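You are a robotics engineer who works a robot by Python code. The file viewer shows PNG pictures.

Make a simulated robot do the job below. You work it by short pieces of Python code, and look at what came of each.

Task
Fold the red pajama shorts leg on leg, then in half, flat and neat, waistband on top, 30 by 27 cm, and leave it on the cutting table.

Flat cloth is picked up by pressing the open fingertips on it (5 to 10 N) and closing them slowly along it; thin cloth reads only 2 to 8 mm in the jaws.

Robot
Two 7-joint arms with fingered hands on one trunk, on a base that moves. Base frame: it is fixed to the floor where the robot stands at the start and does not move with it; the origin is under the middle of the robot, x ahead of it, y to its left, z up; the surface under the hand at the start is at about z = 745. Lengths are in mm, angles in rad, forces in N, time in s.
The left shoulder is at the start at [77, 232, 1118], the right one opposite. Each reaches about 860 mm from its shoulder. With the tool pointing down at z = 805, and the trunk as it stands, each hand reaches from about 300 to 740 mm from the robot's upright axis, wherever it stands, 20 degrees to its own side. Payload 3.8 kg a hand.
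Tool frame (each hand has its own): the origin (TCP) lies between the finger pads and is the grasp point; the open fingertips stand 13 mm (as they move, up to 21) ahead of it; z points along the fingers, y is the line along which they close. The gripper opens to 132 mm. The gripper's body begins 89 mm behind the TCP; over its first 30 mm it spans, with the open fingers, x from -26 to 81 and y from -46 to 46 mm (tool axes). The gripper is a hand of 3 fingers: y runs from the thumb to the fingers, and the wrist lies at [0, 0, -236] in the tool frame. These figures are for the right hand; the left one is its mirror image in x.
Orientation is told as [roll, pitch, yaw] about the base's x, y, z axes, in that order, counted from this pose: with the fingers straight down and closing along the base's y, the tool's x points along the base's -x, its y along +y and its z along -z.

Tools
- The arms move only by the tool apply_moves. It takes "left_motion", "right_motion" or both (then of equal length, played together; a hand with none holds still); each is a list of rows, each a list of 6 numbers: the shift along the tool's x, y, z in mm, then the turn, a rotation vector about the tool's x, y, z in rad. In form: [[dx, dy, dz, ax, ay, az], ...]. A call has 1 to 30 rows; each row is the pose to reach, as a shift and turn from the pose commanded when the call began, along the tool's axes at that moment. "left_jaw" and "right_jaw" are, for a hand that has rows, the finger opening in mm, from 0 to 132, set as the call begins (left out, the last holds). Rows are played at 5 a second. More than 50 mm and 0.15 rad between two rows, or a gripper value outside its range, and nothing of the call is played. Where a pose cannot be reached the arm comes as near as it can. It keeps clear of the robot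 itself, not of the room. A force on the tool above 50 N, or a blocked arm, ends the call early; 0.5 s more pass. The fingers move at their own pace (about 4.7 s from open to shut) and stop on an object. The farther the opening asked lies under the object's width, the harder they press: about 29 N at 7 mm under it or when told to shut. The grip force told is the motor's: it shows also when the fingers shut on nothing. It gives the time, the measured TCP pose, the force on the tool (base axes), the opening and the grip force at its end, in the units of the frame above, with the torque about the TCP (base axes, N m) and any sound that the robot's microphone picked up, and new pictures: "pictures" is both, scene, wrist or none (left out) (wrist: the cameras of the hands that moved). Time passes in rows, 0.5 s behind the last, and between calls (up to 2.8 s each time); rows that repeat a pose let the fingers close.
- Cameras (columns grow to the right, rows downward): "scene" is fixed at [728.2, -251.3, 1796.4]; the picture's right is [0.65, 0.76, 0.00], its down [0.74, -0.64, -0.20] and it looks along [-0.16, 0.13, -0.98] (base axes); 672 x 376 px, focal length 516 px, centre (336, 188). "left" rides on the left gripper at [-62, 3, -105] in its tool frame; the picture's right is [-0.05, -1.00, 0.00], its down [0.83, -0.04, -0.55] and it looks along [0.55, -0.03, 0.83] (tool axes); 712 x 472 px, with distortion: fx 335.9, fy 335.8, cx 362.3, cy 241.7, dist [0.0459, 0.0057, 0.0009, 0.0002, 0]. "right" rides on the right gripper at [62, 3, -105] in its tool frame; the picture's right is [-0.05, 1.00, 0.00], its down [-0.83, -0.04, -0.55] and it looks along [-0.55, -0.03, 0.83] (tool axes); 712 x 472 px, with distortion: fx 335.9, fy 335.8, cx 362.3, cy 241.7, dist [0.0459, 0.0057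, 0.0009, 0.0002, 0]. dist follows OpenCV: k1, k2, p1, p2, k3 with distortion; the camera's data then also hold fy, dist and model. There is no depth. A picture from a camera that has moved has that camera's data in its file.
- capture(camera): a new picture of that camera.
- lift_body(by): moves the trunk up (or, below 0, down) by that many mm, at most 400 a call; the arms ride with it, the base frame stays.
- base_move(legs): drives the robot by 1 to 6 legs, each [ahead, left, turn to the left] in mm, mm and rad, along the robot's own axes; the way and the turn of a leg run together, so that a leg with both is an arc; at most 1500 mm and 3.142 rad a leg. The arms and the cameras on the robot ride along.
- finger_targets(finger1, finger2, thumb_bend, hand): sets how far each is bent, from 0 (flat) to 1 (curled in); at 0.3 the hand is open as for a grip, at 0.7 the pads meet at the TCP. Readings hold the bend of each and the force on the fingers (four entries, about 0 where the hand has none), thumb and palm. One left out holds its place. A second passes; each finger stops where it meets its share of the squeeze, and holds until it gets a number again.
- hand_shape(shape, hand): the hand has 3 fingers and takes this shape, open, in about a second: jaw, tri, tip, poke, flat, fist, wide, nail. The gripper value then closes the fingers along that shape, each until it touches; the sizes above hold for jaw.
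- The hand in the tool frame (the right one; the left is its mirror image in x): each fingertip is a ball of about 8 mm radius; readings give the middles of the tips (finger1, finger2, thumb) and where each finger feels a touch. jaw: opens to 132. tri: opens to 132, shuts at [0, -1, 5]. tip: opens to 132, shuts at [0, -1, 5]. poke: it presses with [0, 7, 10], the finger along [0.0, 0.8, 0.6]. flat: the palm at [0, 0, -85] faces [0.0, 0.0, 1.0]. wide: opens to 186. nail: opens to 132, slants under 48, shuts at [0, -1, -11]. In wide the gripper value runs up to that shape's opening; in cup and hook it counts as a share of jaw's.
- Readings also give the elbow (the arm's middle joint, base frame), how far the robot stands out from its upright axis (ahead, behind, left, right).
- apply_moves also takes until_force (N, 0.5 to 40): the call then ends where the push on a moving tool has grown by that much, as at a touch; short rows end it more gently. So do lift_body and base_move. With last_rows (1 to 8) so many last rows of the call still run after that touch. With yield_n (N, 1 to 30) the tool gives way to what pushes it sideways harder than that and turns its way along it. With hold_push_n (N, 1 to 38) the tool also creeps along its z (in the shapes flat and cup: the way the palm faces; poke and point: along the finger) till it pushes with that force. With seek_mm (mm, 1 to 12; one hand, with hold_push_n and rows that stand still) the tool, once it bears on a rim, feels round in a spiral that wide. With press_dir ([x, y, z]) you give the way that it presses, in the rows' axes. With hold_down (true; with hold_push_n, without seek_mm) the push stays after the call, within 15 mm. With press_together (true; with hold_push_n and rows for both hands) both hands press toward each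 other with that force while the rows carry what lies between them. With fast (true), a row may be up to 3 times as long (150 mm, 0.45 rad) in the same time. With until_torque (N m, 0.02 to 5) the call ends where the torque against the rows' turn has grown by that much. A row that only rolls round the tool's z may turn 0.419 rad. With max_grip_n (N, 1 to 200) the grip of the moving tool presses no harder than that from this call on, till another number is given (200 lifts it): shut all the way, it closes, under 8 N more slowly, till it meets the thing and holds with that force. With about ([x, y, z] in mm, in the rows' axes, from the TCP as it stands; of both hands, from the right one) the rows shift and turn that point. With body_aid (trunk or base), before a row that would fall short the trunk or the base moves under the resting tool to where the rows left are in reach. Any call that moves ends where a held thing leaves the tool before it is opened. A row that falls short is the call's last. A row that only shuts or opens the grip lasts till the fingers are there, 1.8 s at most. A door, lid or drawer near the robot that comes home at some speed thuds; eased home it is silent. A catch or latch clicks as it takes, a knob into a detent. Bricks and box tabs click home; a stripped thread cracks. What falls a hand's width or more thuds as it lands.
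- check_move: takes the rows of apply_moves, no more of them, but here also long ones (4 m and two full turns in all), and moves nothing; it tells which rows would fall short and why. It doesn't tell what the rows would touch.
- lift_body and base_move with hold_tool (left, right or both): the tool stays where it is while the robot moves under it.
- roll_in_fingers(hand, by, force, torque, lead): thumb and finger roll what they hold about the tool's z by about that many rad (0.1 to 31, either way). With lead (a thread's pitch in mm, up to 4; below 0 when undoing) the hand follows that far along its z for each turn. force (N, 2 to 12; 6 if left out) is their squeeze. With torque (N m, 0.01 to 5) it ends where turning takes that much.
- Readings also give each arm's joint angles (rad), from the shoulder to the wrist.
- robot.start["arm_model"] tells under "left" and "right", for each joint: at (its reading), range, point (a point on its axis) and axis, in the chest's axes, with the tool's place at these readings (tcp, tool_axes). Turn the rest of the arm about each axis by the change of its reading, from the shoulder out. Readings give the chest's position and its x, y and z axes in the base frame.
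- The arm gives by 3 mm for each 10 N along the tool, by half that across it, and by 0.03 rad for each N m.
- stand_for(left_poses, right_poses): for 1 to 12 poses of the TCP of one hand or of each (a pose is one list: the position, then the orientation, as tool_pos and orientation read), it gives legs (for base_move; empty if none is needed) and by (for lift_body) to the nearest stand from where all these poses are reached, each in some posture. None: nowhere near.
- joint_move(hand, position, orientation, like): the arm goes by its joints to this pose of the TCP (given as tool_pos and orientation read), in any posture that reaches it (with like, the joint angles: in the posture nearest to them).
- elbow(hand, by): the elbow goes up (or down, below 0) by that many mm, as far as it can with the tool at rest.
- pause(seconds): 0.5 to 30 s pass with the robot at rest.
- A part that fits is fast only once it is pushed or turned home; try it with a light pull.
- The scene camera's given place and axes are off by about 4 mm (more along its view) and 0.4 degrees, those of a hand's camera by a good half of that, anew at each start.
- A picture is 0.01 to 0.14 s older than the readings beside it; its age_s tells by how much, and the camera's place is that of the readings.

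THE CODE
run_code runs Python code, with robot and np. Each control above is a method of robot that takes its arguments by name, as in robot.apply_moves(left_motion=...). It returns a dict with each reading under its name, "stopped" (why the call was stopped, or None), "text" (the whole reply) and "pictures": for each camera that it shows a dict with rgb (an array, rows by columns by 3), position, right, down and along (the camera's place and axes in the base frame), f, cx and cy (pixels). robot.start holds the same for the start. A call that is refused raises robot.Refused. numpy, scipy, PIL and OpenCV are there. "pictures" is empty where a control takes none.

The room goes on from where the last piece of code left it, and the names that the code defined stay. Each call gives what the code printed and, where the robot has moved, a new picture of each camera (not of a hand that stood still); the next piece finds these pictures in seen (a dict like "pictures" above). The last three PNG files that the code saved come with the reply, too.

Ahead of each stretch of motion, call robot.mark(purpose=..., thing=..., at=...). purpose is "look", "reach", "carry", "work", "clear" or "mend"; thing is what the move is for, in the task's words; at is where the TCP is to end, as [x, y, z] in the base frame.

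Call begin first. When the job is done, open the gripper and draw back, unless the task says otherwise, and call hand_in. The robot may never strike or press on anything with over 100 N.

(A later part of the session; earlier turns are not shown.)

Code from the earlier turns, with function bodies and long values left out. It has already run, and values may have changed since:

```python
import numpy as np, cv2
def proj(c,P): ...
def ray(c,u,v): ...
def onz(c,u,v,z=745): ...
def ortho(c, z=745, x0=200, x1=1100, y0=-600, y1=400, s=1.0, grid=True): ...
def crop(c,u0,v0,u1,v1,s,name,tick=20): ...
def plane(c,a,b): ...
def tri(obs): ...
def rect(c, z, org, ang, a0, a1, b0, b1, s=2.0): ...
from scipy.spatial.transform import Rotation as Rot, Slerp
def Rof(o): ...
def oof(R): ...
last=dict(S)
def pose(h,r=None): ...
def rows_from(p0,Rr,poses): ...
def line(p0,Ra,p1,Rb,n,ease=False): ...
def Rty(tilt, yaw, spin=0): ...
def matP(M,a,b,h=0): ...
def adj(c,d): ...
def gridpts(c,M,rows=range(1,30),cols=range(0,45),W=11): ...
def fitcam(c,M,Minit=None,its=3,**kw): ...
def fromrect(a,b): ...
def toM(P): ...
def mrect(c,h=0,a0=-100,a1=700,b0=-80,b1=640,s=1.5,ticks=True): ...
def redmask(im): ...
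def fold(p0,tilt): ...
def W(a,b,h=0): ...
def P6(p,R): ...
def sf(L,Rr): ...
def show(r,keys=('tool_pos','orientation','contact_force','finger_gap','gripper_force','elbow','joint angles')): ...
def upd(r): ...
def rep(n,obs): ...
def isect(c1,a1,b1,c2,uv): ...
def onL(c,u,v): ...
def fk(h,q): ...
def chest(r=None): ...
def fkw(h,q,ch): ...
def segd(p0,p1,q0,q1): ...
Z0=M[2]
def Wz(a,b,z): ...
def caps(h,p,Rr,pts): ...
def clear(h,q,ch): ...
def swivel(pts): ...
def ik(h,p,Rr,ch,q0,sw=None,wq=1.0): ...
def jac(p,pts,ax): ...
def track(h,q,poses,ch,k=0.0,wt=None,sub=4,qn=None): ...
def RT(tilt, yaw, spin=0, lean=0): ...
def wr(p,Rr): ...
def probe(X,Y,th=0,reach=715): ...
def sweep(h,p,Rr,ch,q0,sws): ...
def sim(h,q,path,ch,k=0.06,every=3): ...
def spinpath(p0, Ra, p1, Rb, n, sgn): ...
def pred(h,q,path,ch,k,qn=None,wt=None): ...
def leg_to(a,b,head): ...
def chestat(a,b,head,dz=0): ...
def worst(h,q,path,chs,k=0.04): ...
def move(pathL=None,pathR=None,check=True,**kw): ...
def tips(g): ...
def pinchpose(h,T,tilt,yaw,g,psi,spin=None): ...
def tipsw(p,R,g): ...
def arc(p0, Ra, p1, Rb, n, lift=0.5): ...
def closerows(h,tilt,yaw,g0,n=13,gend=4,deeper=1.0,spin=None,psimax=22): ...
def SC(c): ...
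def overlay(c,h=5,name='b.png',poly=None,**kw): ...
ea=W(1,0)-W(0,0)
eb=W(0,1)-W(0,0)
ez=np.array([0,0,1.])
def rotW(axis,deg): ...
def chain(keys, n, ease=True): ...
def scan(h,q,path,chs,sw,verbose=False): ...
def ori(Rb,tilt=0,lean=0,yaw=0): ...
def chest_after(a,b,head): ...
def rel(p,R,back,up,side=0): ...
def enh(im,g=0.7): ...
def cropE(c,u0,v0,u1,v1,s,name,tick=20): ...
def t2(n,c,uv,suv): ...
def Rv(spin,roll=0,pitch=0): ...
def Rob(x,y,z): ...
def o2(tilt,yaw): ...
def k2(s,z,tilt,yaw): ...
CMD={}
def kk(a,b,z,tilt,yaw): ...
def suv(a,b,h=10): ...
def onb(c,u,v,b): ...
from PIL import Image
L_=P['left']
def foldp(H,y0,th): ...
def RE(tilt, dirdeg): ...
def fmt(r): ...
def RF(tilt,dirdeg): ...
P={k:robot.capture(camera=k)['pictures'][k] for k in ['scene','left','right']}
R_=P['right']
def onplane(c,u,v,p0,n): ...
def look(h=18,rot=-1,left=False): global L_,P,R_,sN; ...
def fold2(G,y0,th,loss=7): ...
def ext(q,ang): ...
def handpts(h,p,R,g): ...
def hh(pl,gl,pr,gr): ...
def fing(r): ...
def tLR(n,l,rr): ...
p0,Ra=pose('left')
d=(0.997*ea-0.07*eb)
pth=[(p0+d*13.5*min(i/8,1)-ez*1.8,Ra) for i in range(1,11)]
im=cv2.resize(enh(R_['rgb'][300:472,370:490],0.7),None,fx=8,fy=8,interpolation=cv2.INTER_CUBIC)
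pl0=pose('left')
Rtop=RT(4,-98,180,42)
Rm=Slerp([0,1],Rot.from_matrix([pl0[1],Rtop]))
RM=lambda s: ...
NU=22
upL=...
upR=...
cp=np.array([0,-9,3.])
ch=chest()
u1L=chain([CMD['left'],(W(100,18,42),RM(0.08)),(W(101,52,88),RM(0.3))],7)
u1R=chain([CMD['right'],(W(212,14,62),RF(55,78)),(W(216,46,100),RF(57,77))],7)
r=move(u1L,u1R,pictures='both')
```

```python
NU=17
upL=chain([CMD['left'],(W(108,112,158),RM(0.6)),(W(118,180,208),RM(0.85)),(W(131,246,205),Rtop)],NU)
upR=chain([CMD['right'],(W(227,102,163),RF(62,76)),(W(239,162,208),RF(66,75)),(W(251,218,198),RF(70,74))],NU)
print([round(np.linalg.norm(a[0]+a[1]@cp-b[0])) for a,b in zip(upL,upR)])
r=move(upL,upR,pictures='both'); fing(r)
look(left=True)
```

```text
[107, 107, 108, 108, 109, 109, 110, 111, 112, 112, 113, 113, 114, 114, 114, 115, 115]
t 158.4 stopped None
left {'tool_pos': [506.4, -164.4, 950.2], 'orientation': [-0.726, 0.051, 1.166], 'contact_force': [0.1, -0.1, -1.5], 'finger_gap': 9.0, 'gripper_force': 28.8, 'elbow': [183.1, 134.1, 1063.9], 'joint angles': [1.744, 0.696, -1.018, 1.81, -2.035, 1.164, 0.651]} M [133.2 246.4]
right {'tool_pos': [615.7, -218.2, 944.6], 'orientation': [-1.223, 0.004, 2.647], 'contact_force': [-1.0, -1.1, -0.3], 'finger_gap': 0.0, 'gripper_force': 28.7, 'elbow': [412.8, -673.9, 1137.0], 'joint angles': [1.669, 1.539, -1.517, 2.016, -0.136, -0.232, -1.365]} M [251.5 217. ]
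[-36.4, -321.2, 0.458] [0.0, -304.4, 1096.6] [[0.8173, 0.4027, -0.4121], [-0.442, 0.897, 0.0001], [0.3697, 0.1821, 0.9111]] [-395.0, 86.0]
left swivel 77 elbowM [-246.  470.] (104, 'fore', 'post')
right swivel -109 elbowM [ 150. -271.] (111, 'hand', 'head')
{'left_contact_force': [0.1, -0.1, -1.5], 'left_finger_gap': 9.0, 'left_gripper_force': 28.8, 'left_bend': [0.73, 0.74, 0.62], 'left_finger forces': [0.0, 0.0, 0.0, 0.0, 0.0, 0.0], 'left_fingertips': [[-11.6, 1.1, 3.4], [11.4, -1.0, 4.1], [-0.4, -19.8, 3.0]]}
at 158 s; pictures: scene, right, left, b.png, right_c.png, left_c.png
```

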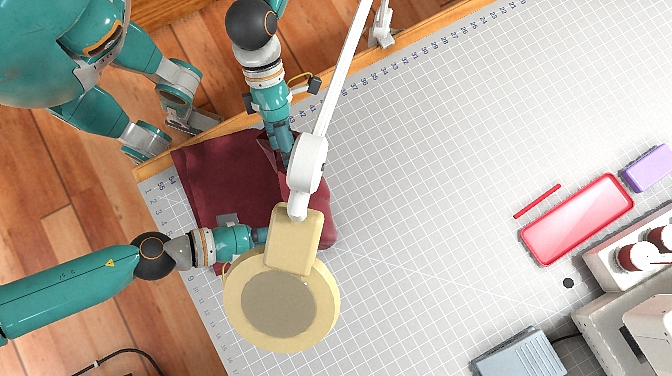

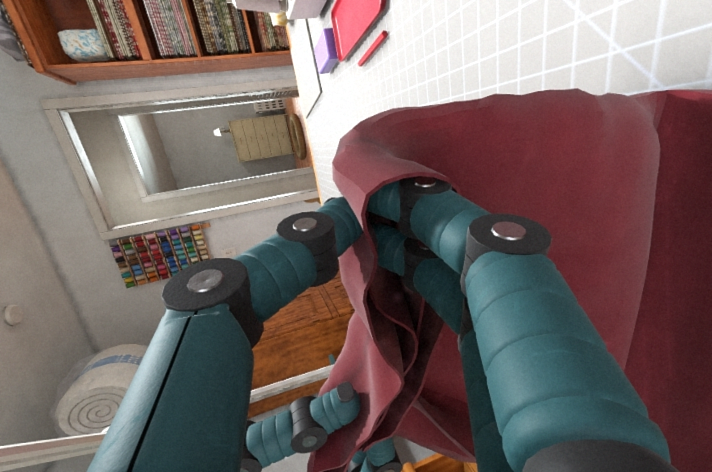

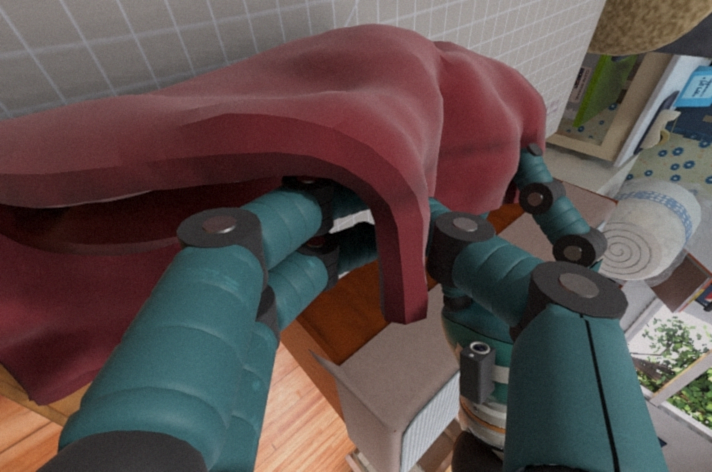

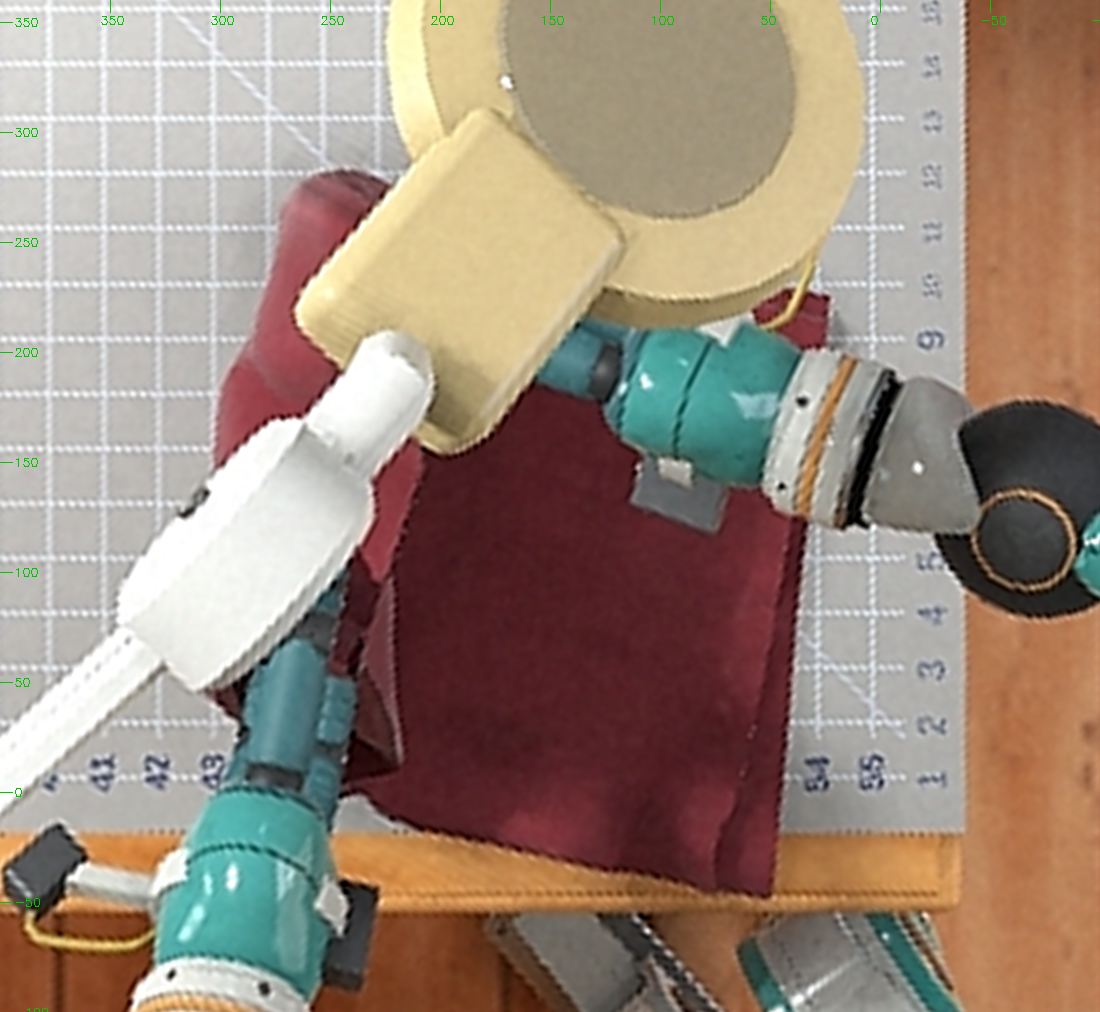

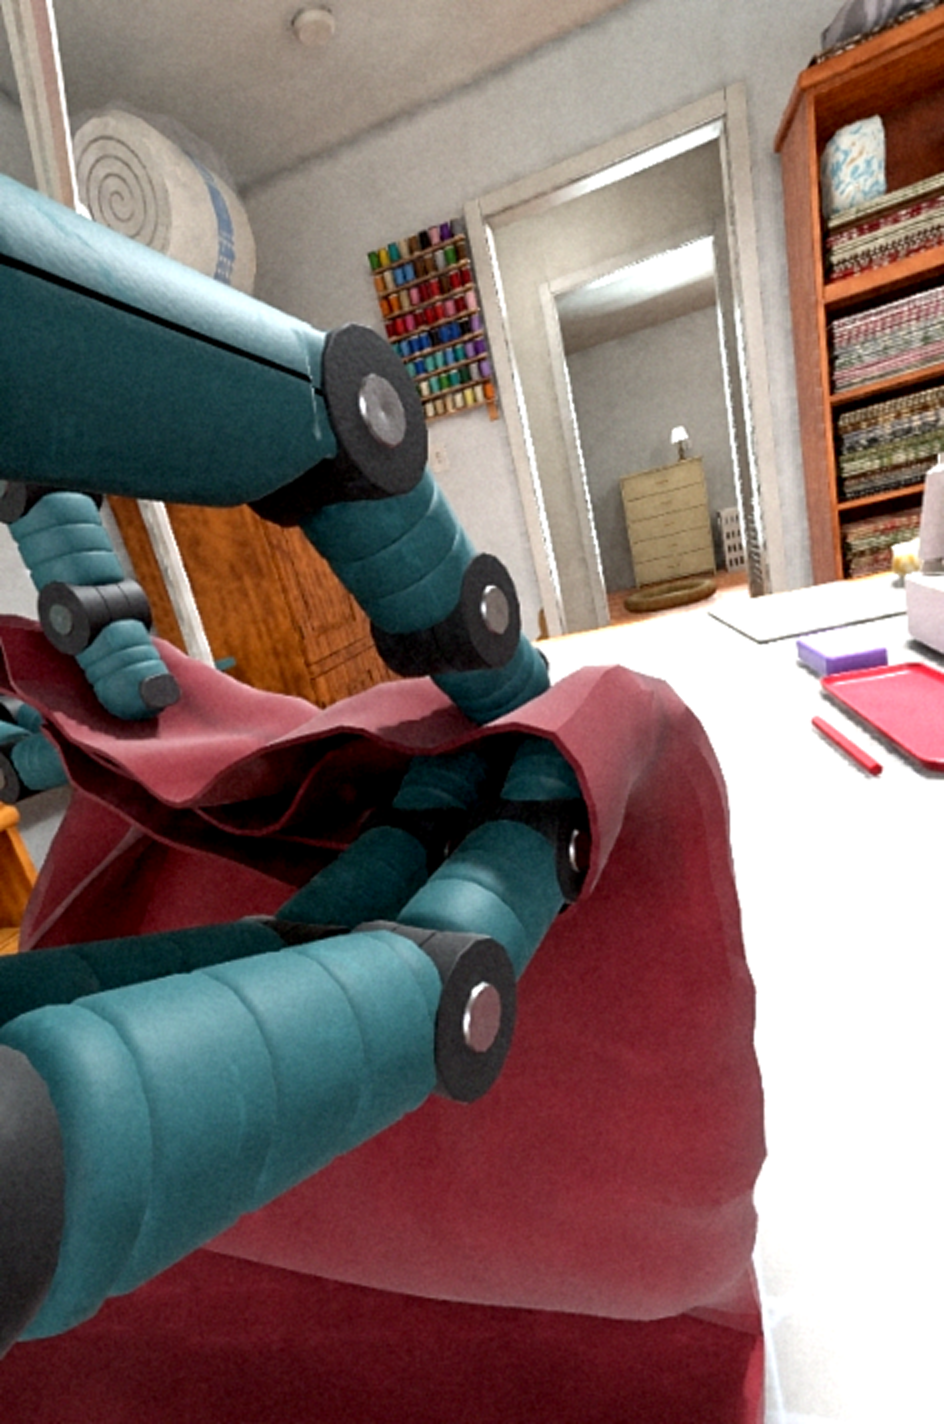

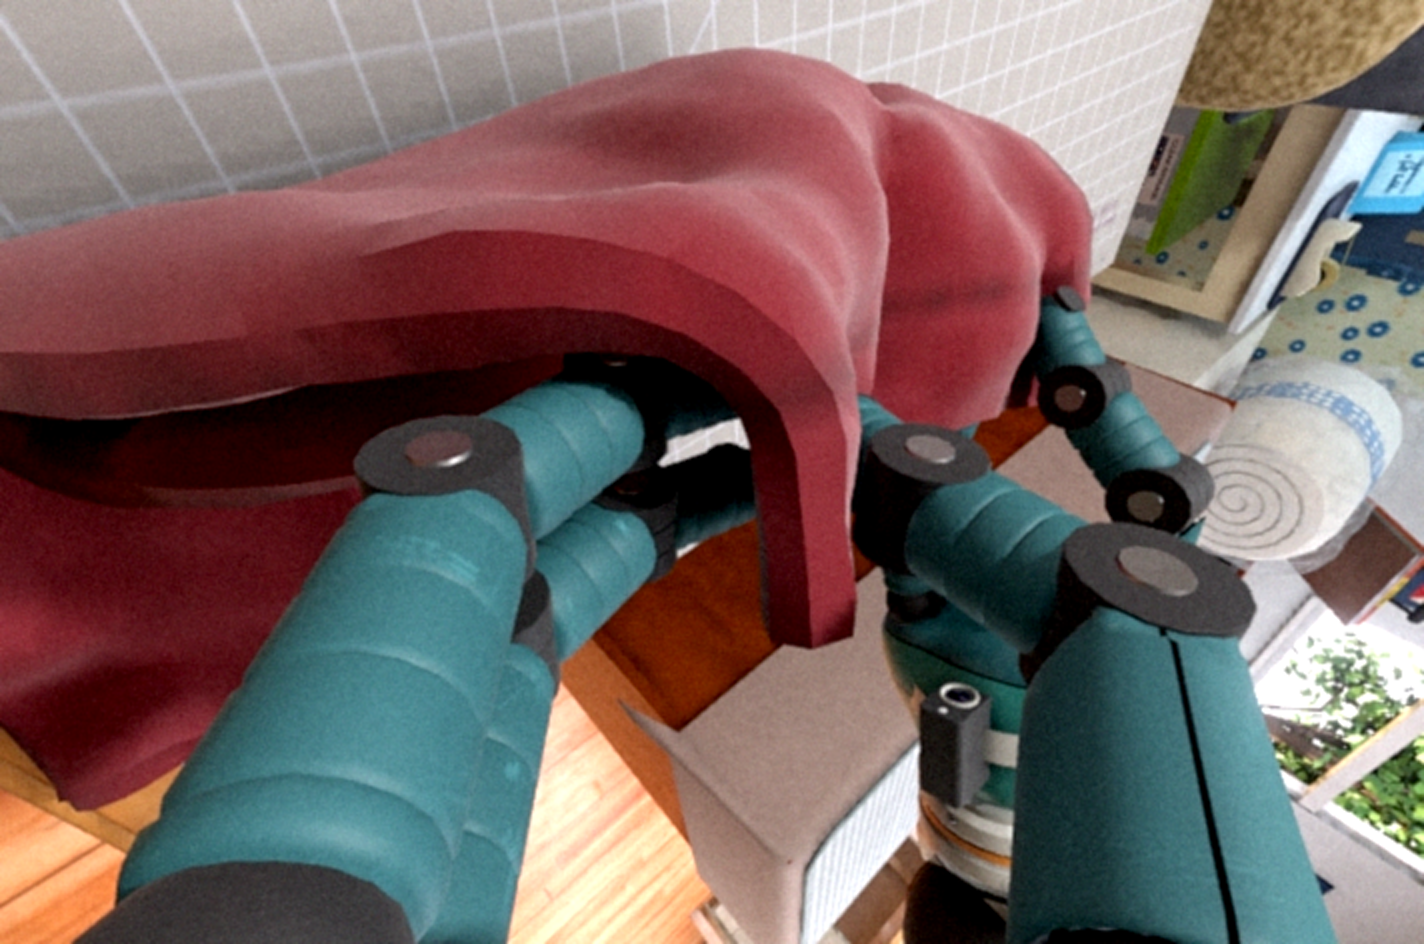

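```python
for nm,(x,y) in dict(b1=(200,1250),b2=(450,1298),b3=(660,1318),b4=(757,1328),edge=(765,1160),edge2=(752,980)).items():
    print(nm,[(toM(onz(R_,y/2,(944-x)/2,Z0+h)).round().tolist(),h) for h in(10,20,30,50)])
for nm,(x,y) in dict(o1=(0,240),o2=(300,180),o3=(550,95),o4=(750,47),in1=(150,505),in2=(350,490),in0=(0,470),top_edge=(100,417)).items():
    print(nm,[(toM(onz(L_,x/2,y/2,Z0+h)).round().tolist(),h) for h in(10,30,60,100)])
cropE(P['scene'],235,105,350,265,7,'cs.png',tick=10)
im=enh(L_['rgb'],0.6); Image.fromarray(cv2.resize(im[90:330,0:300],None,fx=4,fy=4,interpolation=cv2.INTER_CUBIC)).save('z.png')
```

```text
b1 [([92.0, 250.0], 10), ([100.0, 243.0], 20), ([109.0, 237.0], 30), ([126.0, 224.0], 50)]
b2 [([189.0, 244.0], 10), ([194.0, 238.0], 20), ([198.0, 232.0], 30), ([206.0, 219.0], 50)]
b3 [([252.0, 247.0], 10), ([253.0, 241.0], 20), ([255.0, 234.0], 30), ([258.0, 221.0], 50)]
b4 [([277.0, 248.0], 10), ([278.0, 242.0], 20), ([278.0, 235.0], 30), ([278.0, 222.0], 50)]
edge [([287.0, 298.0], 10), ([287.0, 289.0], 20), ([287.0, 280.0], 30), ([287.0, 263.0], 50)]
edge2 [([295.0, 388.0], 10), ([295.0, 376.0], 20), ([294.0, 363.0], 30), ([293.0, 337.0], 50)]
o1 [([50.0, 254.0], 10), ([52.0, 259.0], 30), ([55.0, 267.0], 60), ([59.0, 278.0], 100)]
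o2 [([122.0, 252.0], 10), ([119.0, 257.0], 30), ([114.0, 265.0], 60), ([107.0, 276.0], 100)]
o3 [([217.0, 258.0], 10), ([206.0, 263.0], 30), ([190.0, 271.0], 60), ([169.0, 281.0], 100)]
o4 [([322.0, 256.0], 10), ([303.0, 261.0], 30), ([275.0, 269.0], 60), ([238.0, 279.0], 100)]
in1 [([33.0, 166.0], 10), ([36.0, 178.0], 30), ([41.0, 196.0], 60), ([48.0, 220.0], 100)]
in2 [([87.0, 137.0], 10), ([86.0, 151.0], 30), ([85.0, 172.0], 60), ([83.0, 200.0], 100)]
in0 [([12.0, 196.0], 10), ([17.0, 205.0], 30), ([24.0, 220.0], 60), ([34.0, 239.0], 100)]
top_edge [([39.0, 201.0], 10), ([42.0, 210.0], 30), ([46.0, 224.0], 60), ([52.0, 243.0], 100)]
at 158 s; pictures: cs.png, z.png
```

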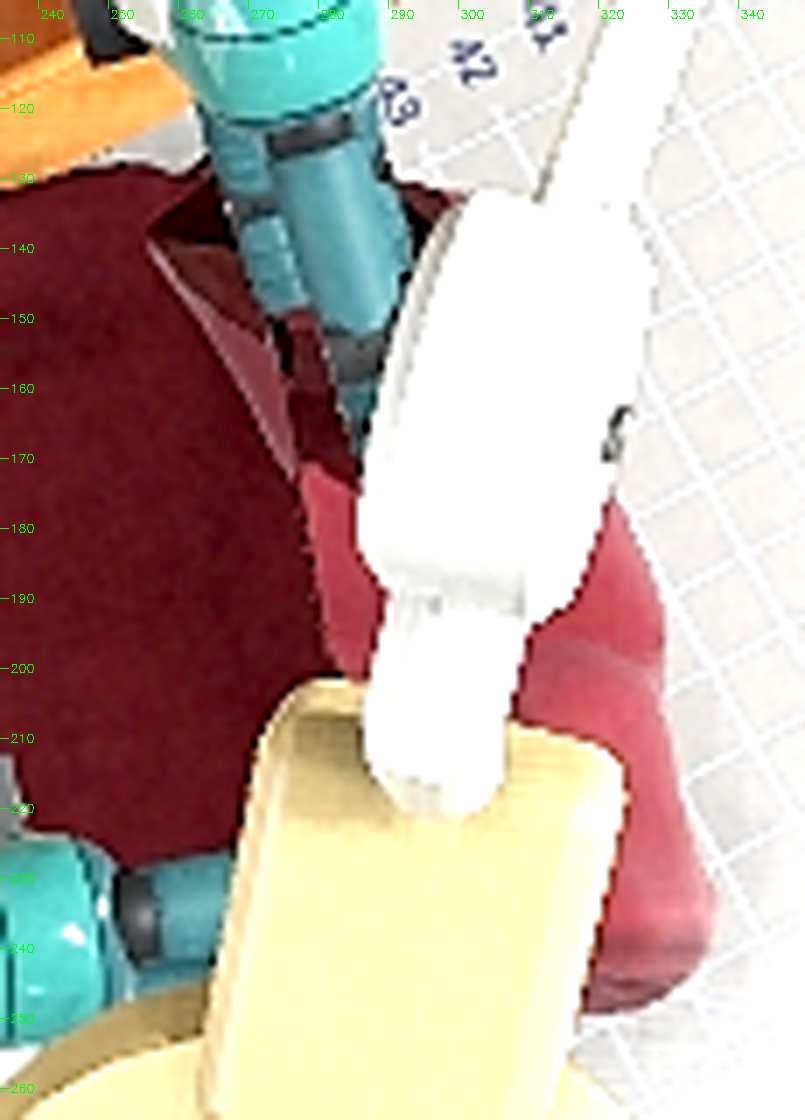

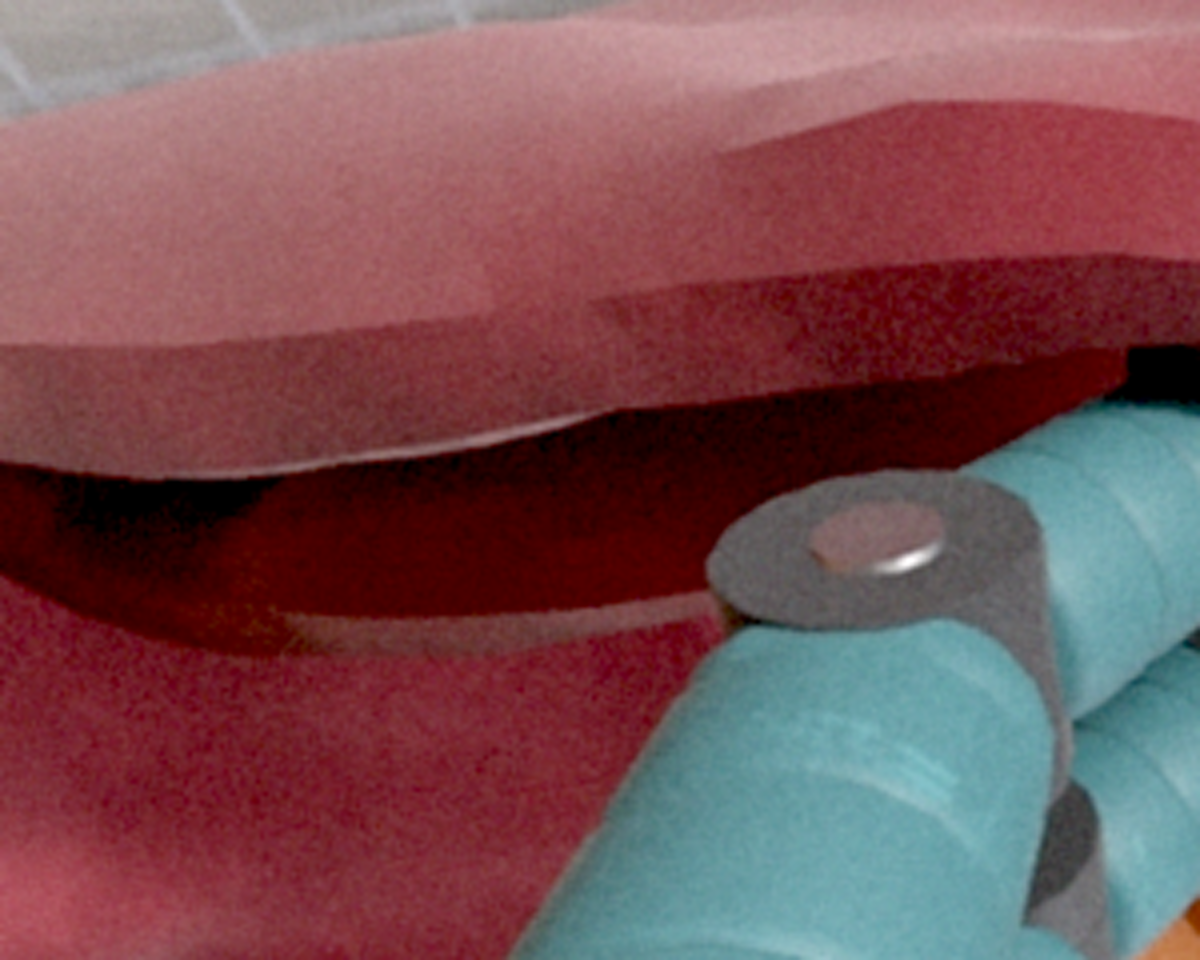

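```python
Rtop2=RT(2,-102,180,45)
bL=chain([CMD['left'],(W(137,272,198),Rtop),(W(143,292,174),Rtop2)],7)
bR=chain([CMD['right'],(W(252,228,194),RF(70,72)),(W(254,237,183),RF(70,69))],7)
print([round(np.linalg.norm(a[0]+a[1]@cp-b[0])) for a,b in zip(bL,bR)],[hh(a,10,b,0)[0] for a,b in zip(bL,bR)])
ch=chest(); sc_=[scan('left',last['left_joint angles'],bL,[ch]*7,s_) for s_ in(60,77,90)]; print([fmt(x) for x in sc_],fmt(scan('right',last['right_joint angles'],bR,[ch]*7,-109)))
if min(x[1][0] for x in sc_)>55:
    robot.mark(purpose='work',thing='red pajama shorts',at=bL[-1][0].round().tolist())
    r=move(bL,bR,pictures='both'); look(left=True)
```

```text
[115, 115, 115, 115, 115, 115, 116] [85, 85, 84, 84, 84, 84, 84]
[([1.47, 0.62, -0.75, 1.75, -2.16, 1.21, 0.34], (90, 'fore', 'lamparm'), np.float64(0.0), 265), ([1.65, 0.77, -1.02, 1.76, -2.04, 1.01, 0.48], (84, 'fore', 'post'), np.float64(0.0), 280), ([1.82, 0.84, -1.26, 1.76, -1.97, 0.84, 0.57], (81, 'fore', 'post'), np.float64(0.0), 291)] ([1.69, 1.45, -1.56, 2.01, -0.11, -0.4, -1.36], (112, 'hand', 'head'), np.float64(0.0), 214)
t 160.2 stopped None
left {'tool_pos': [527.1, -122.1, 919.0], 'orientation': [-0.778, 0.023, 1.122], 'contact_force': [-0.4, -0.2, -0.7], 'finger_gap': 9.0, 'gripper_force': 29.1, 'elbow': [162.1, 153.0, 1042.2], 'joint angles': [1.648, 0.756, -1.018, 1.745, -2.04, 1.019, 0.463]} M [144.5 292.2]
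right {'tool_pos': [621.8, -199.8, 930.2], 'orientation': [-1.222, -0.002, 2.56], 'contact_force': [-1.1, -1.1, -0.7], 'finger_gap': 0.0, 'gripper_force': 29.2, 'elbow': [428.0, -651.0, 1127.0], 'joint angles': [1.684, 1.45, -1.546, 2.014, -0.096, -0.398, -1.372]} M [253.5 236.3]
[-36.4, -321.2, 0.458] [-0.1, -304.3, 1096.6] [[0.8174, 0.4027, -0.412], [-0.442, 0.897, -0.0001], [0.3695, 0.1822, 0.9112]] [-395.0, 86.0]
left swivel 77 elbowM [-271.  484.] (83, 'fore', 'post')
right swivel -109 elbowM [ 160. -246.] (127, 'hand', 'head')
at 160 s; pictures: scene, right, left, b.png, right_c.png, left_c.png
```

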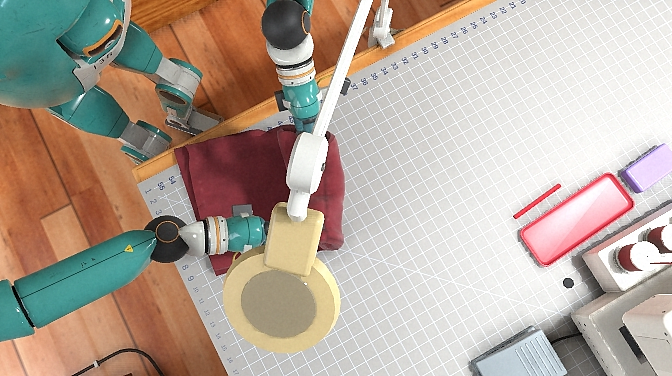

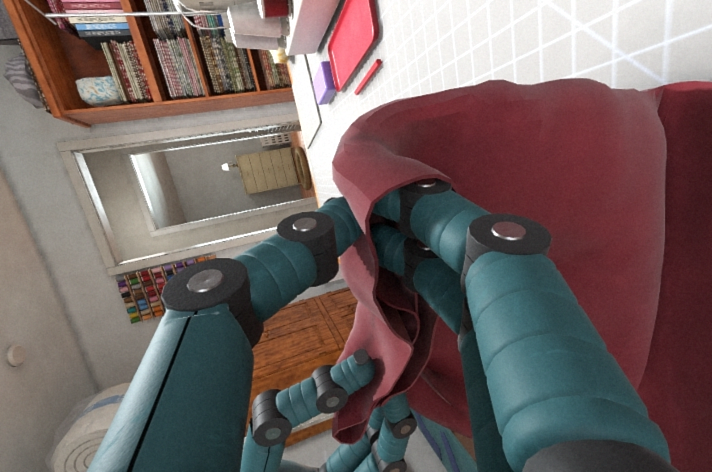

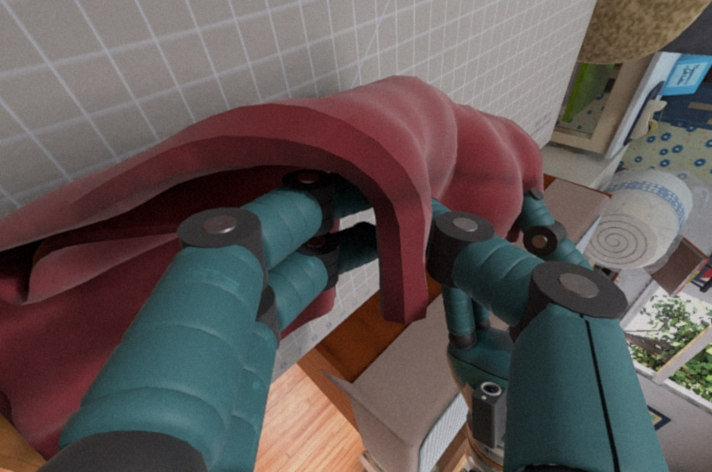

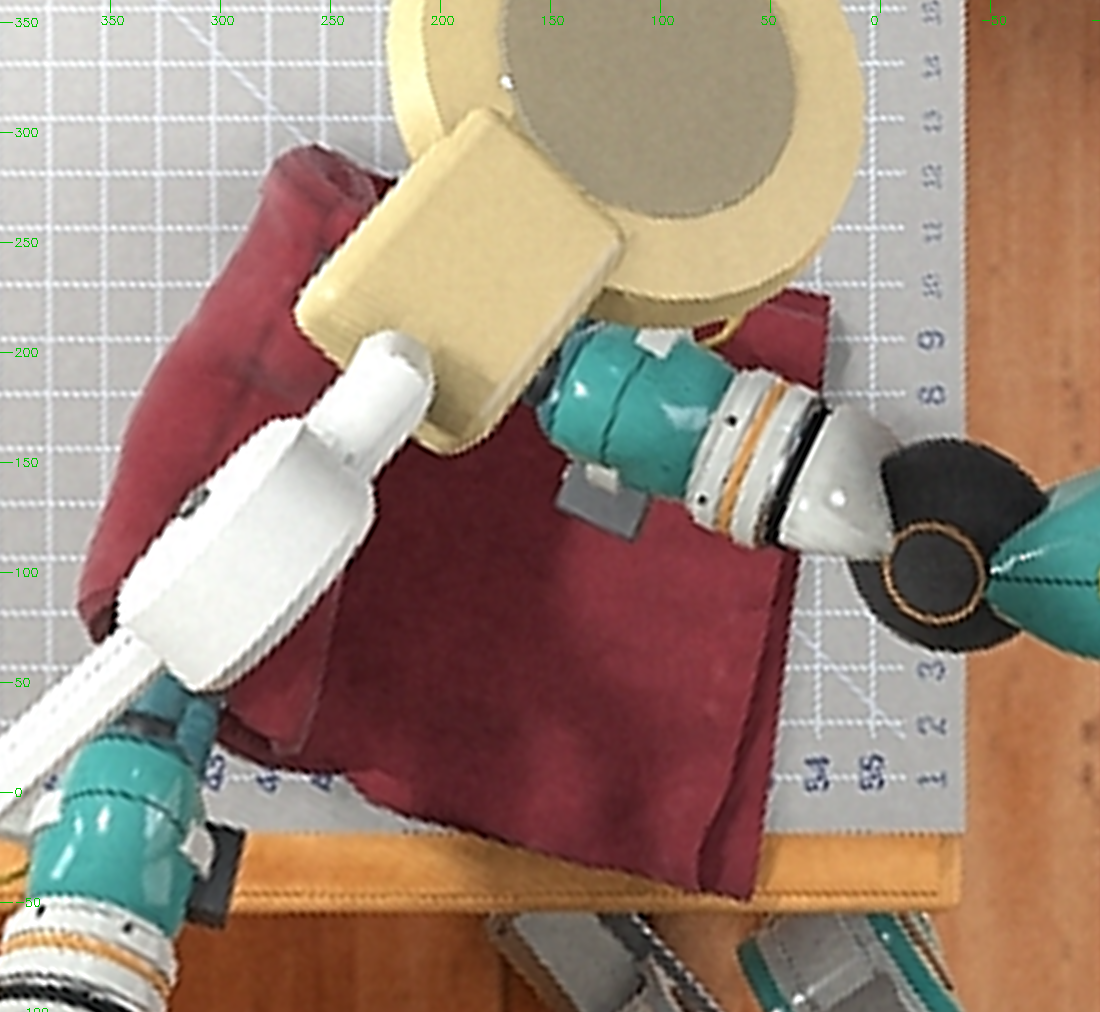

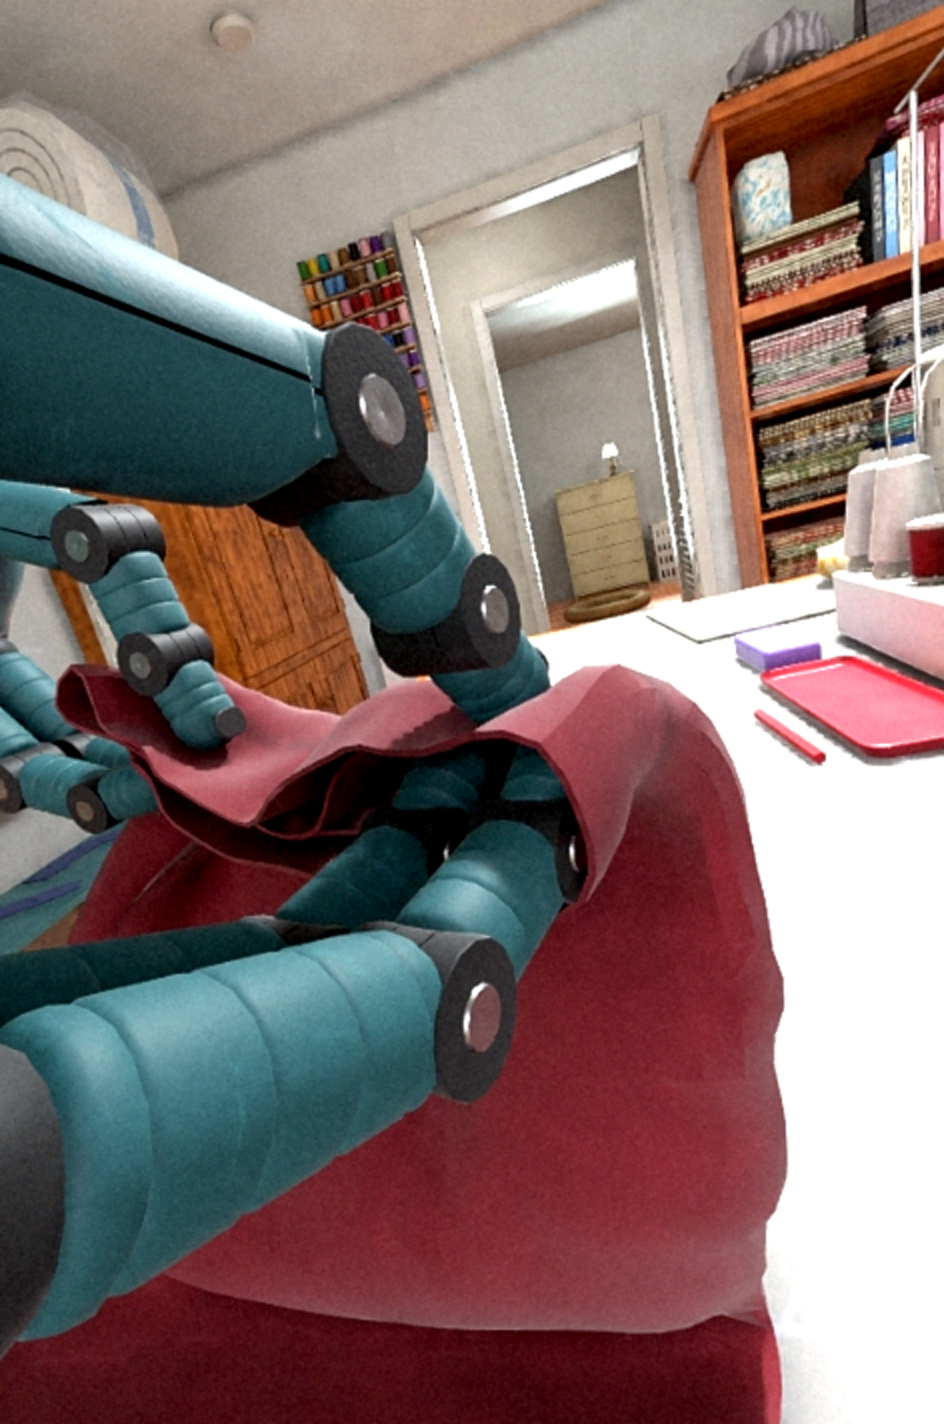

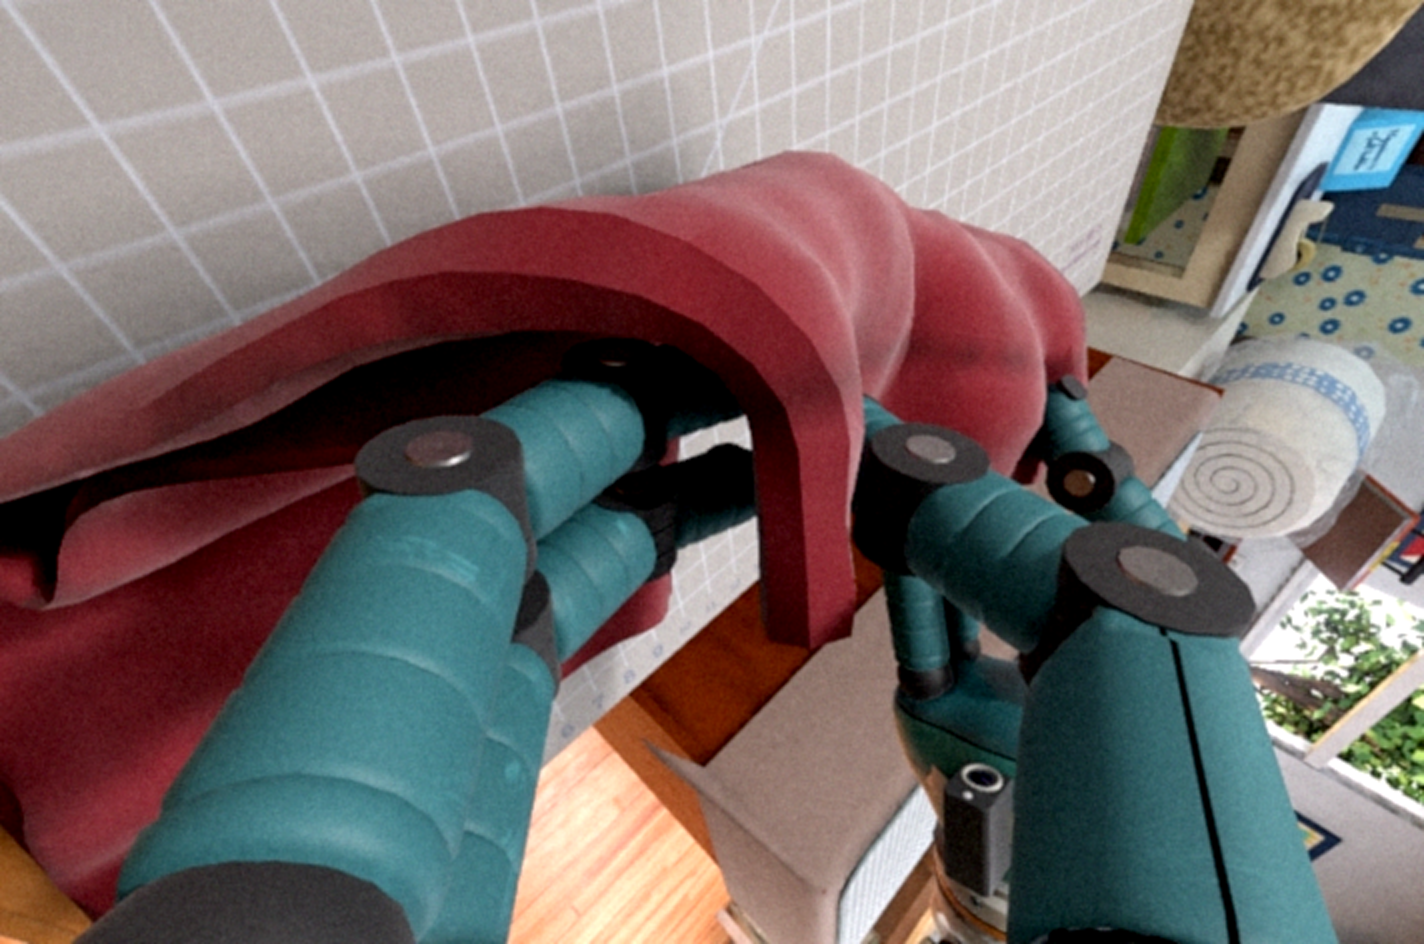

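```python
for nm,(x,y) in dict(o1=(0,440),o2=(200,340),o3=(320,283),in1=(50,607),in2=(200,548),in0=(0,598)).items():
    print(nm,[(toM(onz(L_,x/2,y/2,Z0+h)).round().tolist(),h) for h in(10,30,60)])
for nm,(x,y) in dict(b1=(170,1280),b2=(400,1322),b3=(660,1330)).items():
    print(nm,[(toM(onz(R_,y/2,(944-x)/2,Z0+h)).round().tolist(),h) for h in(10,20,30)])
RLf=RT(2,-102,180,42)
ND=22
dL=chain([CMD['left'],(W(128,250,178),Rtop2),(W(113,200,152),RLf),(W(96,143,104),RLf),(W(85,104,56),RLf)],ND)
dR=chain([CMD['right'],(W(246,207,180),RF(69,70)),(W(234,167,154),RF(66,72)),(W(217,115,106),RF(61,74)),(W(205,78,62),RF(57,75))],ND)
print([round(np.linalg.norm(a[0]+a[1]@cp-b[0])) for a,b in zip(dL,dR)],min(hh(a,10,b,0)[0] for a,b in zip(dL,dR)))
ch=chest(); sc_=[scan('left',last['left_joint angles'],dL,[ch]*ND,s_) for s_ in(60,77,90)]; print([fmt(x) for x in sc_],fmt(scan('right',last['right_joint angles'],dR,[ch]*ND,-112)))
if min(x[1][0] for x in sc_)>55:
    robot.mark(purpose='work',thing='red pajama shorts',at=W(79,87,34).round().tolist())
    r=move(dL,dR,pictures='both'); look(left=True)
```

```text
o1 [([45.0, 274.0], 10), ([49.0, 283.0], 30), ([54.0, 295.0], 60)]
o2 [([94.0, 279.0], 10), ([93.0, 287.0], 30), ([92.0, 299.0], 60)]
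o3 [([129.0, 282.0], 10), ([125.0, 290.0], 30), ([120.0, 301.0], 60)]
in1 [([23.0, 226.0], 10), ([29.0, 238.0], 30), ([37.0, 257.0], 60)]
in2 [([58.0, 220.0], 10), ([61.0, 233.0], 30), ([64.0, 253.0], 60)]
in0 [([19.0, 235.0], 10), ([25.0, 247.0], 30), ([33.0, 265.0], 60)]
b1 [([102.0, 264.0], 10), ([111.0, 257.0], 20), ([119.0, 250.0], 30)]
b2 [([185.0, 253.0], 10), ([189.0, 247.0], 20), ([194.0, 241.0], 30)]
b3 [([257.0, 254.0], 10), ([258.0, 248.0], 20), ([259.0, 241.0], 30)]
[116, 117, 117, 118, 118, 118, 118, 118, 117, 117, 117, 116, 116, 116, 116, 115, 115, 115, 115, 114, 114, 114] 82
[([1.38, 0.34, -1.14, 1.93, -2.63, 1.3, 0.83], (97, 'fore', 'post'), np.float64(0.0), 166), ([1.6, 0.42, -1.34, 1.93, -2.56, 1.16, 1.06], (88, 'fore', 'post'), np.float64(0.0), 181), ([1.77, 0.45, -1.51, 1.94, -2.53, 1.05, 1.25], (85, 'fore', 'post'), np.float64(0.0), 181)] ([0.63, 1.65, -0.76, 2.14, 0.21, -0.15, -1.98], (128, 'hand', 'head'), np.float64(0.0), 166)
t 165.2 stopped None
left {'tool_pos': [429.0, -293.2, 801.8], 'orientation': [-0.724, 0.028, 1.123], 'contact_force': [0.3, 0.3, -0.5], 'finger_gap': 9.0, 'gripper_force': 29.5, 'elbow': [196.0, 63.1, 959.0], 'joint angles': [1.529, 0.4, -1.267, 1.93, -2.56, 1.213, 0.977]} M [ 84.9 104.2]
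right {'tool_pos': [540.8, -345.2, 808.9], 'orientation': [-0.996, 0.003, 2.663], 'contact_force': [-0.6, -1.0, -0.3], 'finger_gap': 0.0, 'gripper_force': 29.1, 'elbow': [359.8, -738.1, 1123.9], 'joint angles': [1.129, 1.73, -1.346, 2.164, -0.618, -0.188, -1.107]} M [205.2  77. ]
[-36.4, -321.2, 0.458] [0.1, -304.3, 1095.7] [[0.8167, 0.4024, -0.4137], [-0.442, 0.897, 0.0], [0.3711, 0.1829, 0.9104]] [-395.0, 86.0]
left swivel 71 elbowM [-218.  403.] (140, 'upper', 'post')
right swivel -121 elbowM [ 112. -345.] (250, 'hand', 'head')
at 165 s; pictures: scene, right, left, b.png, right_c.png, left_c.png
```

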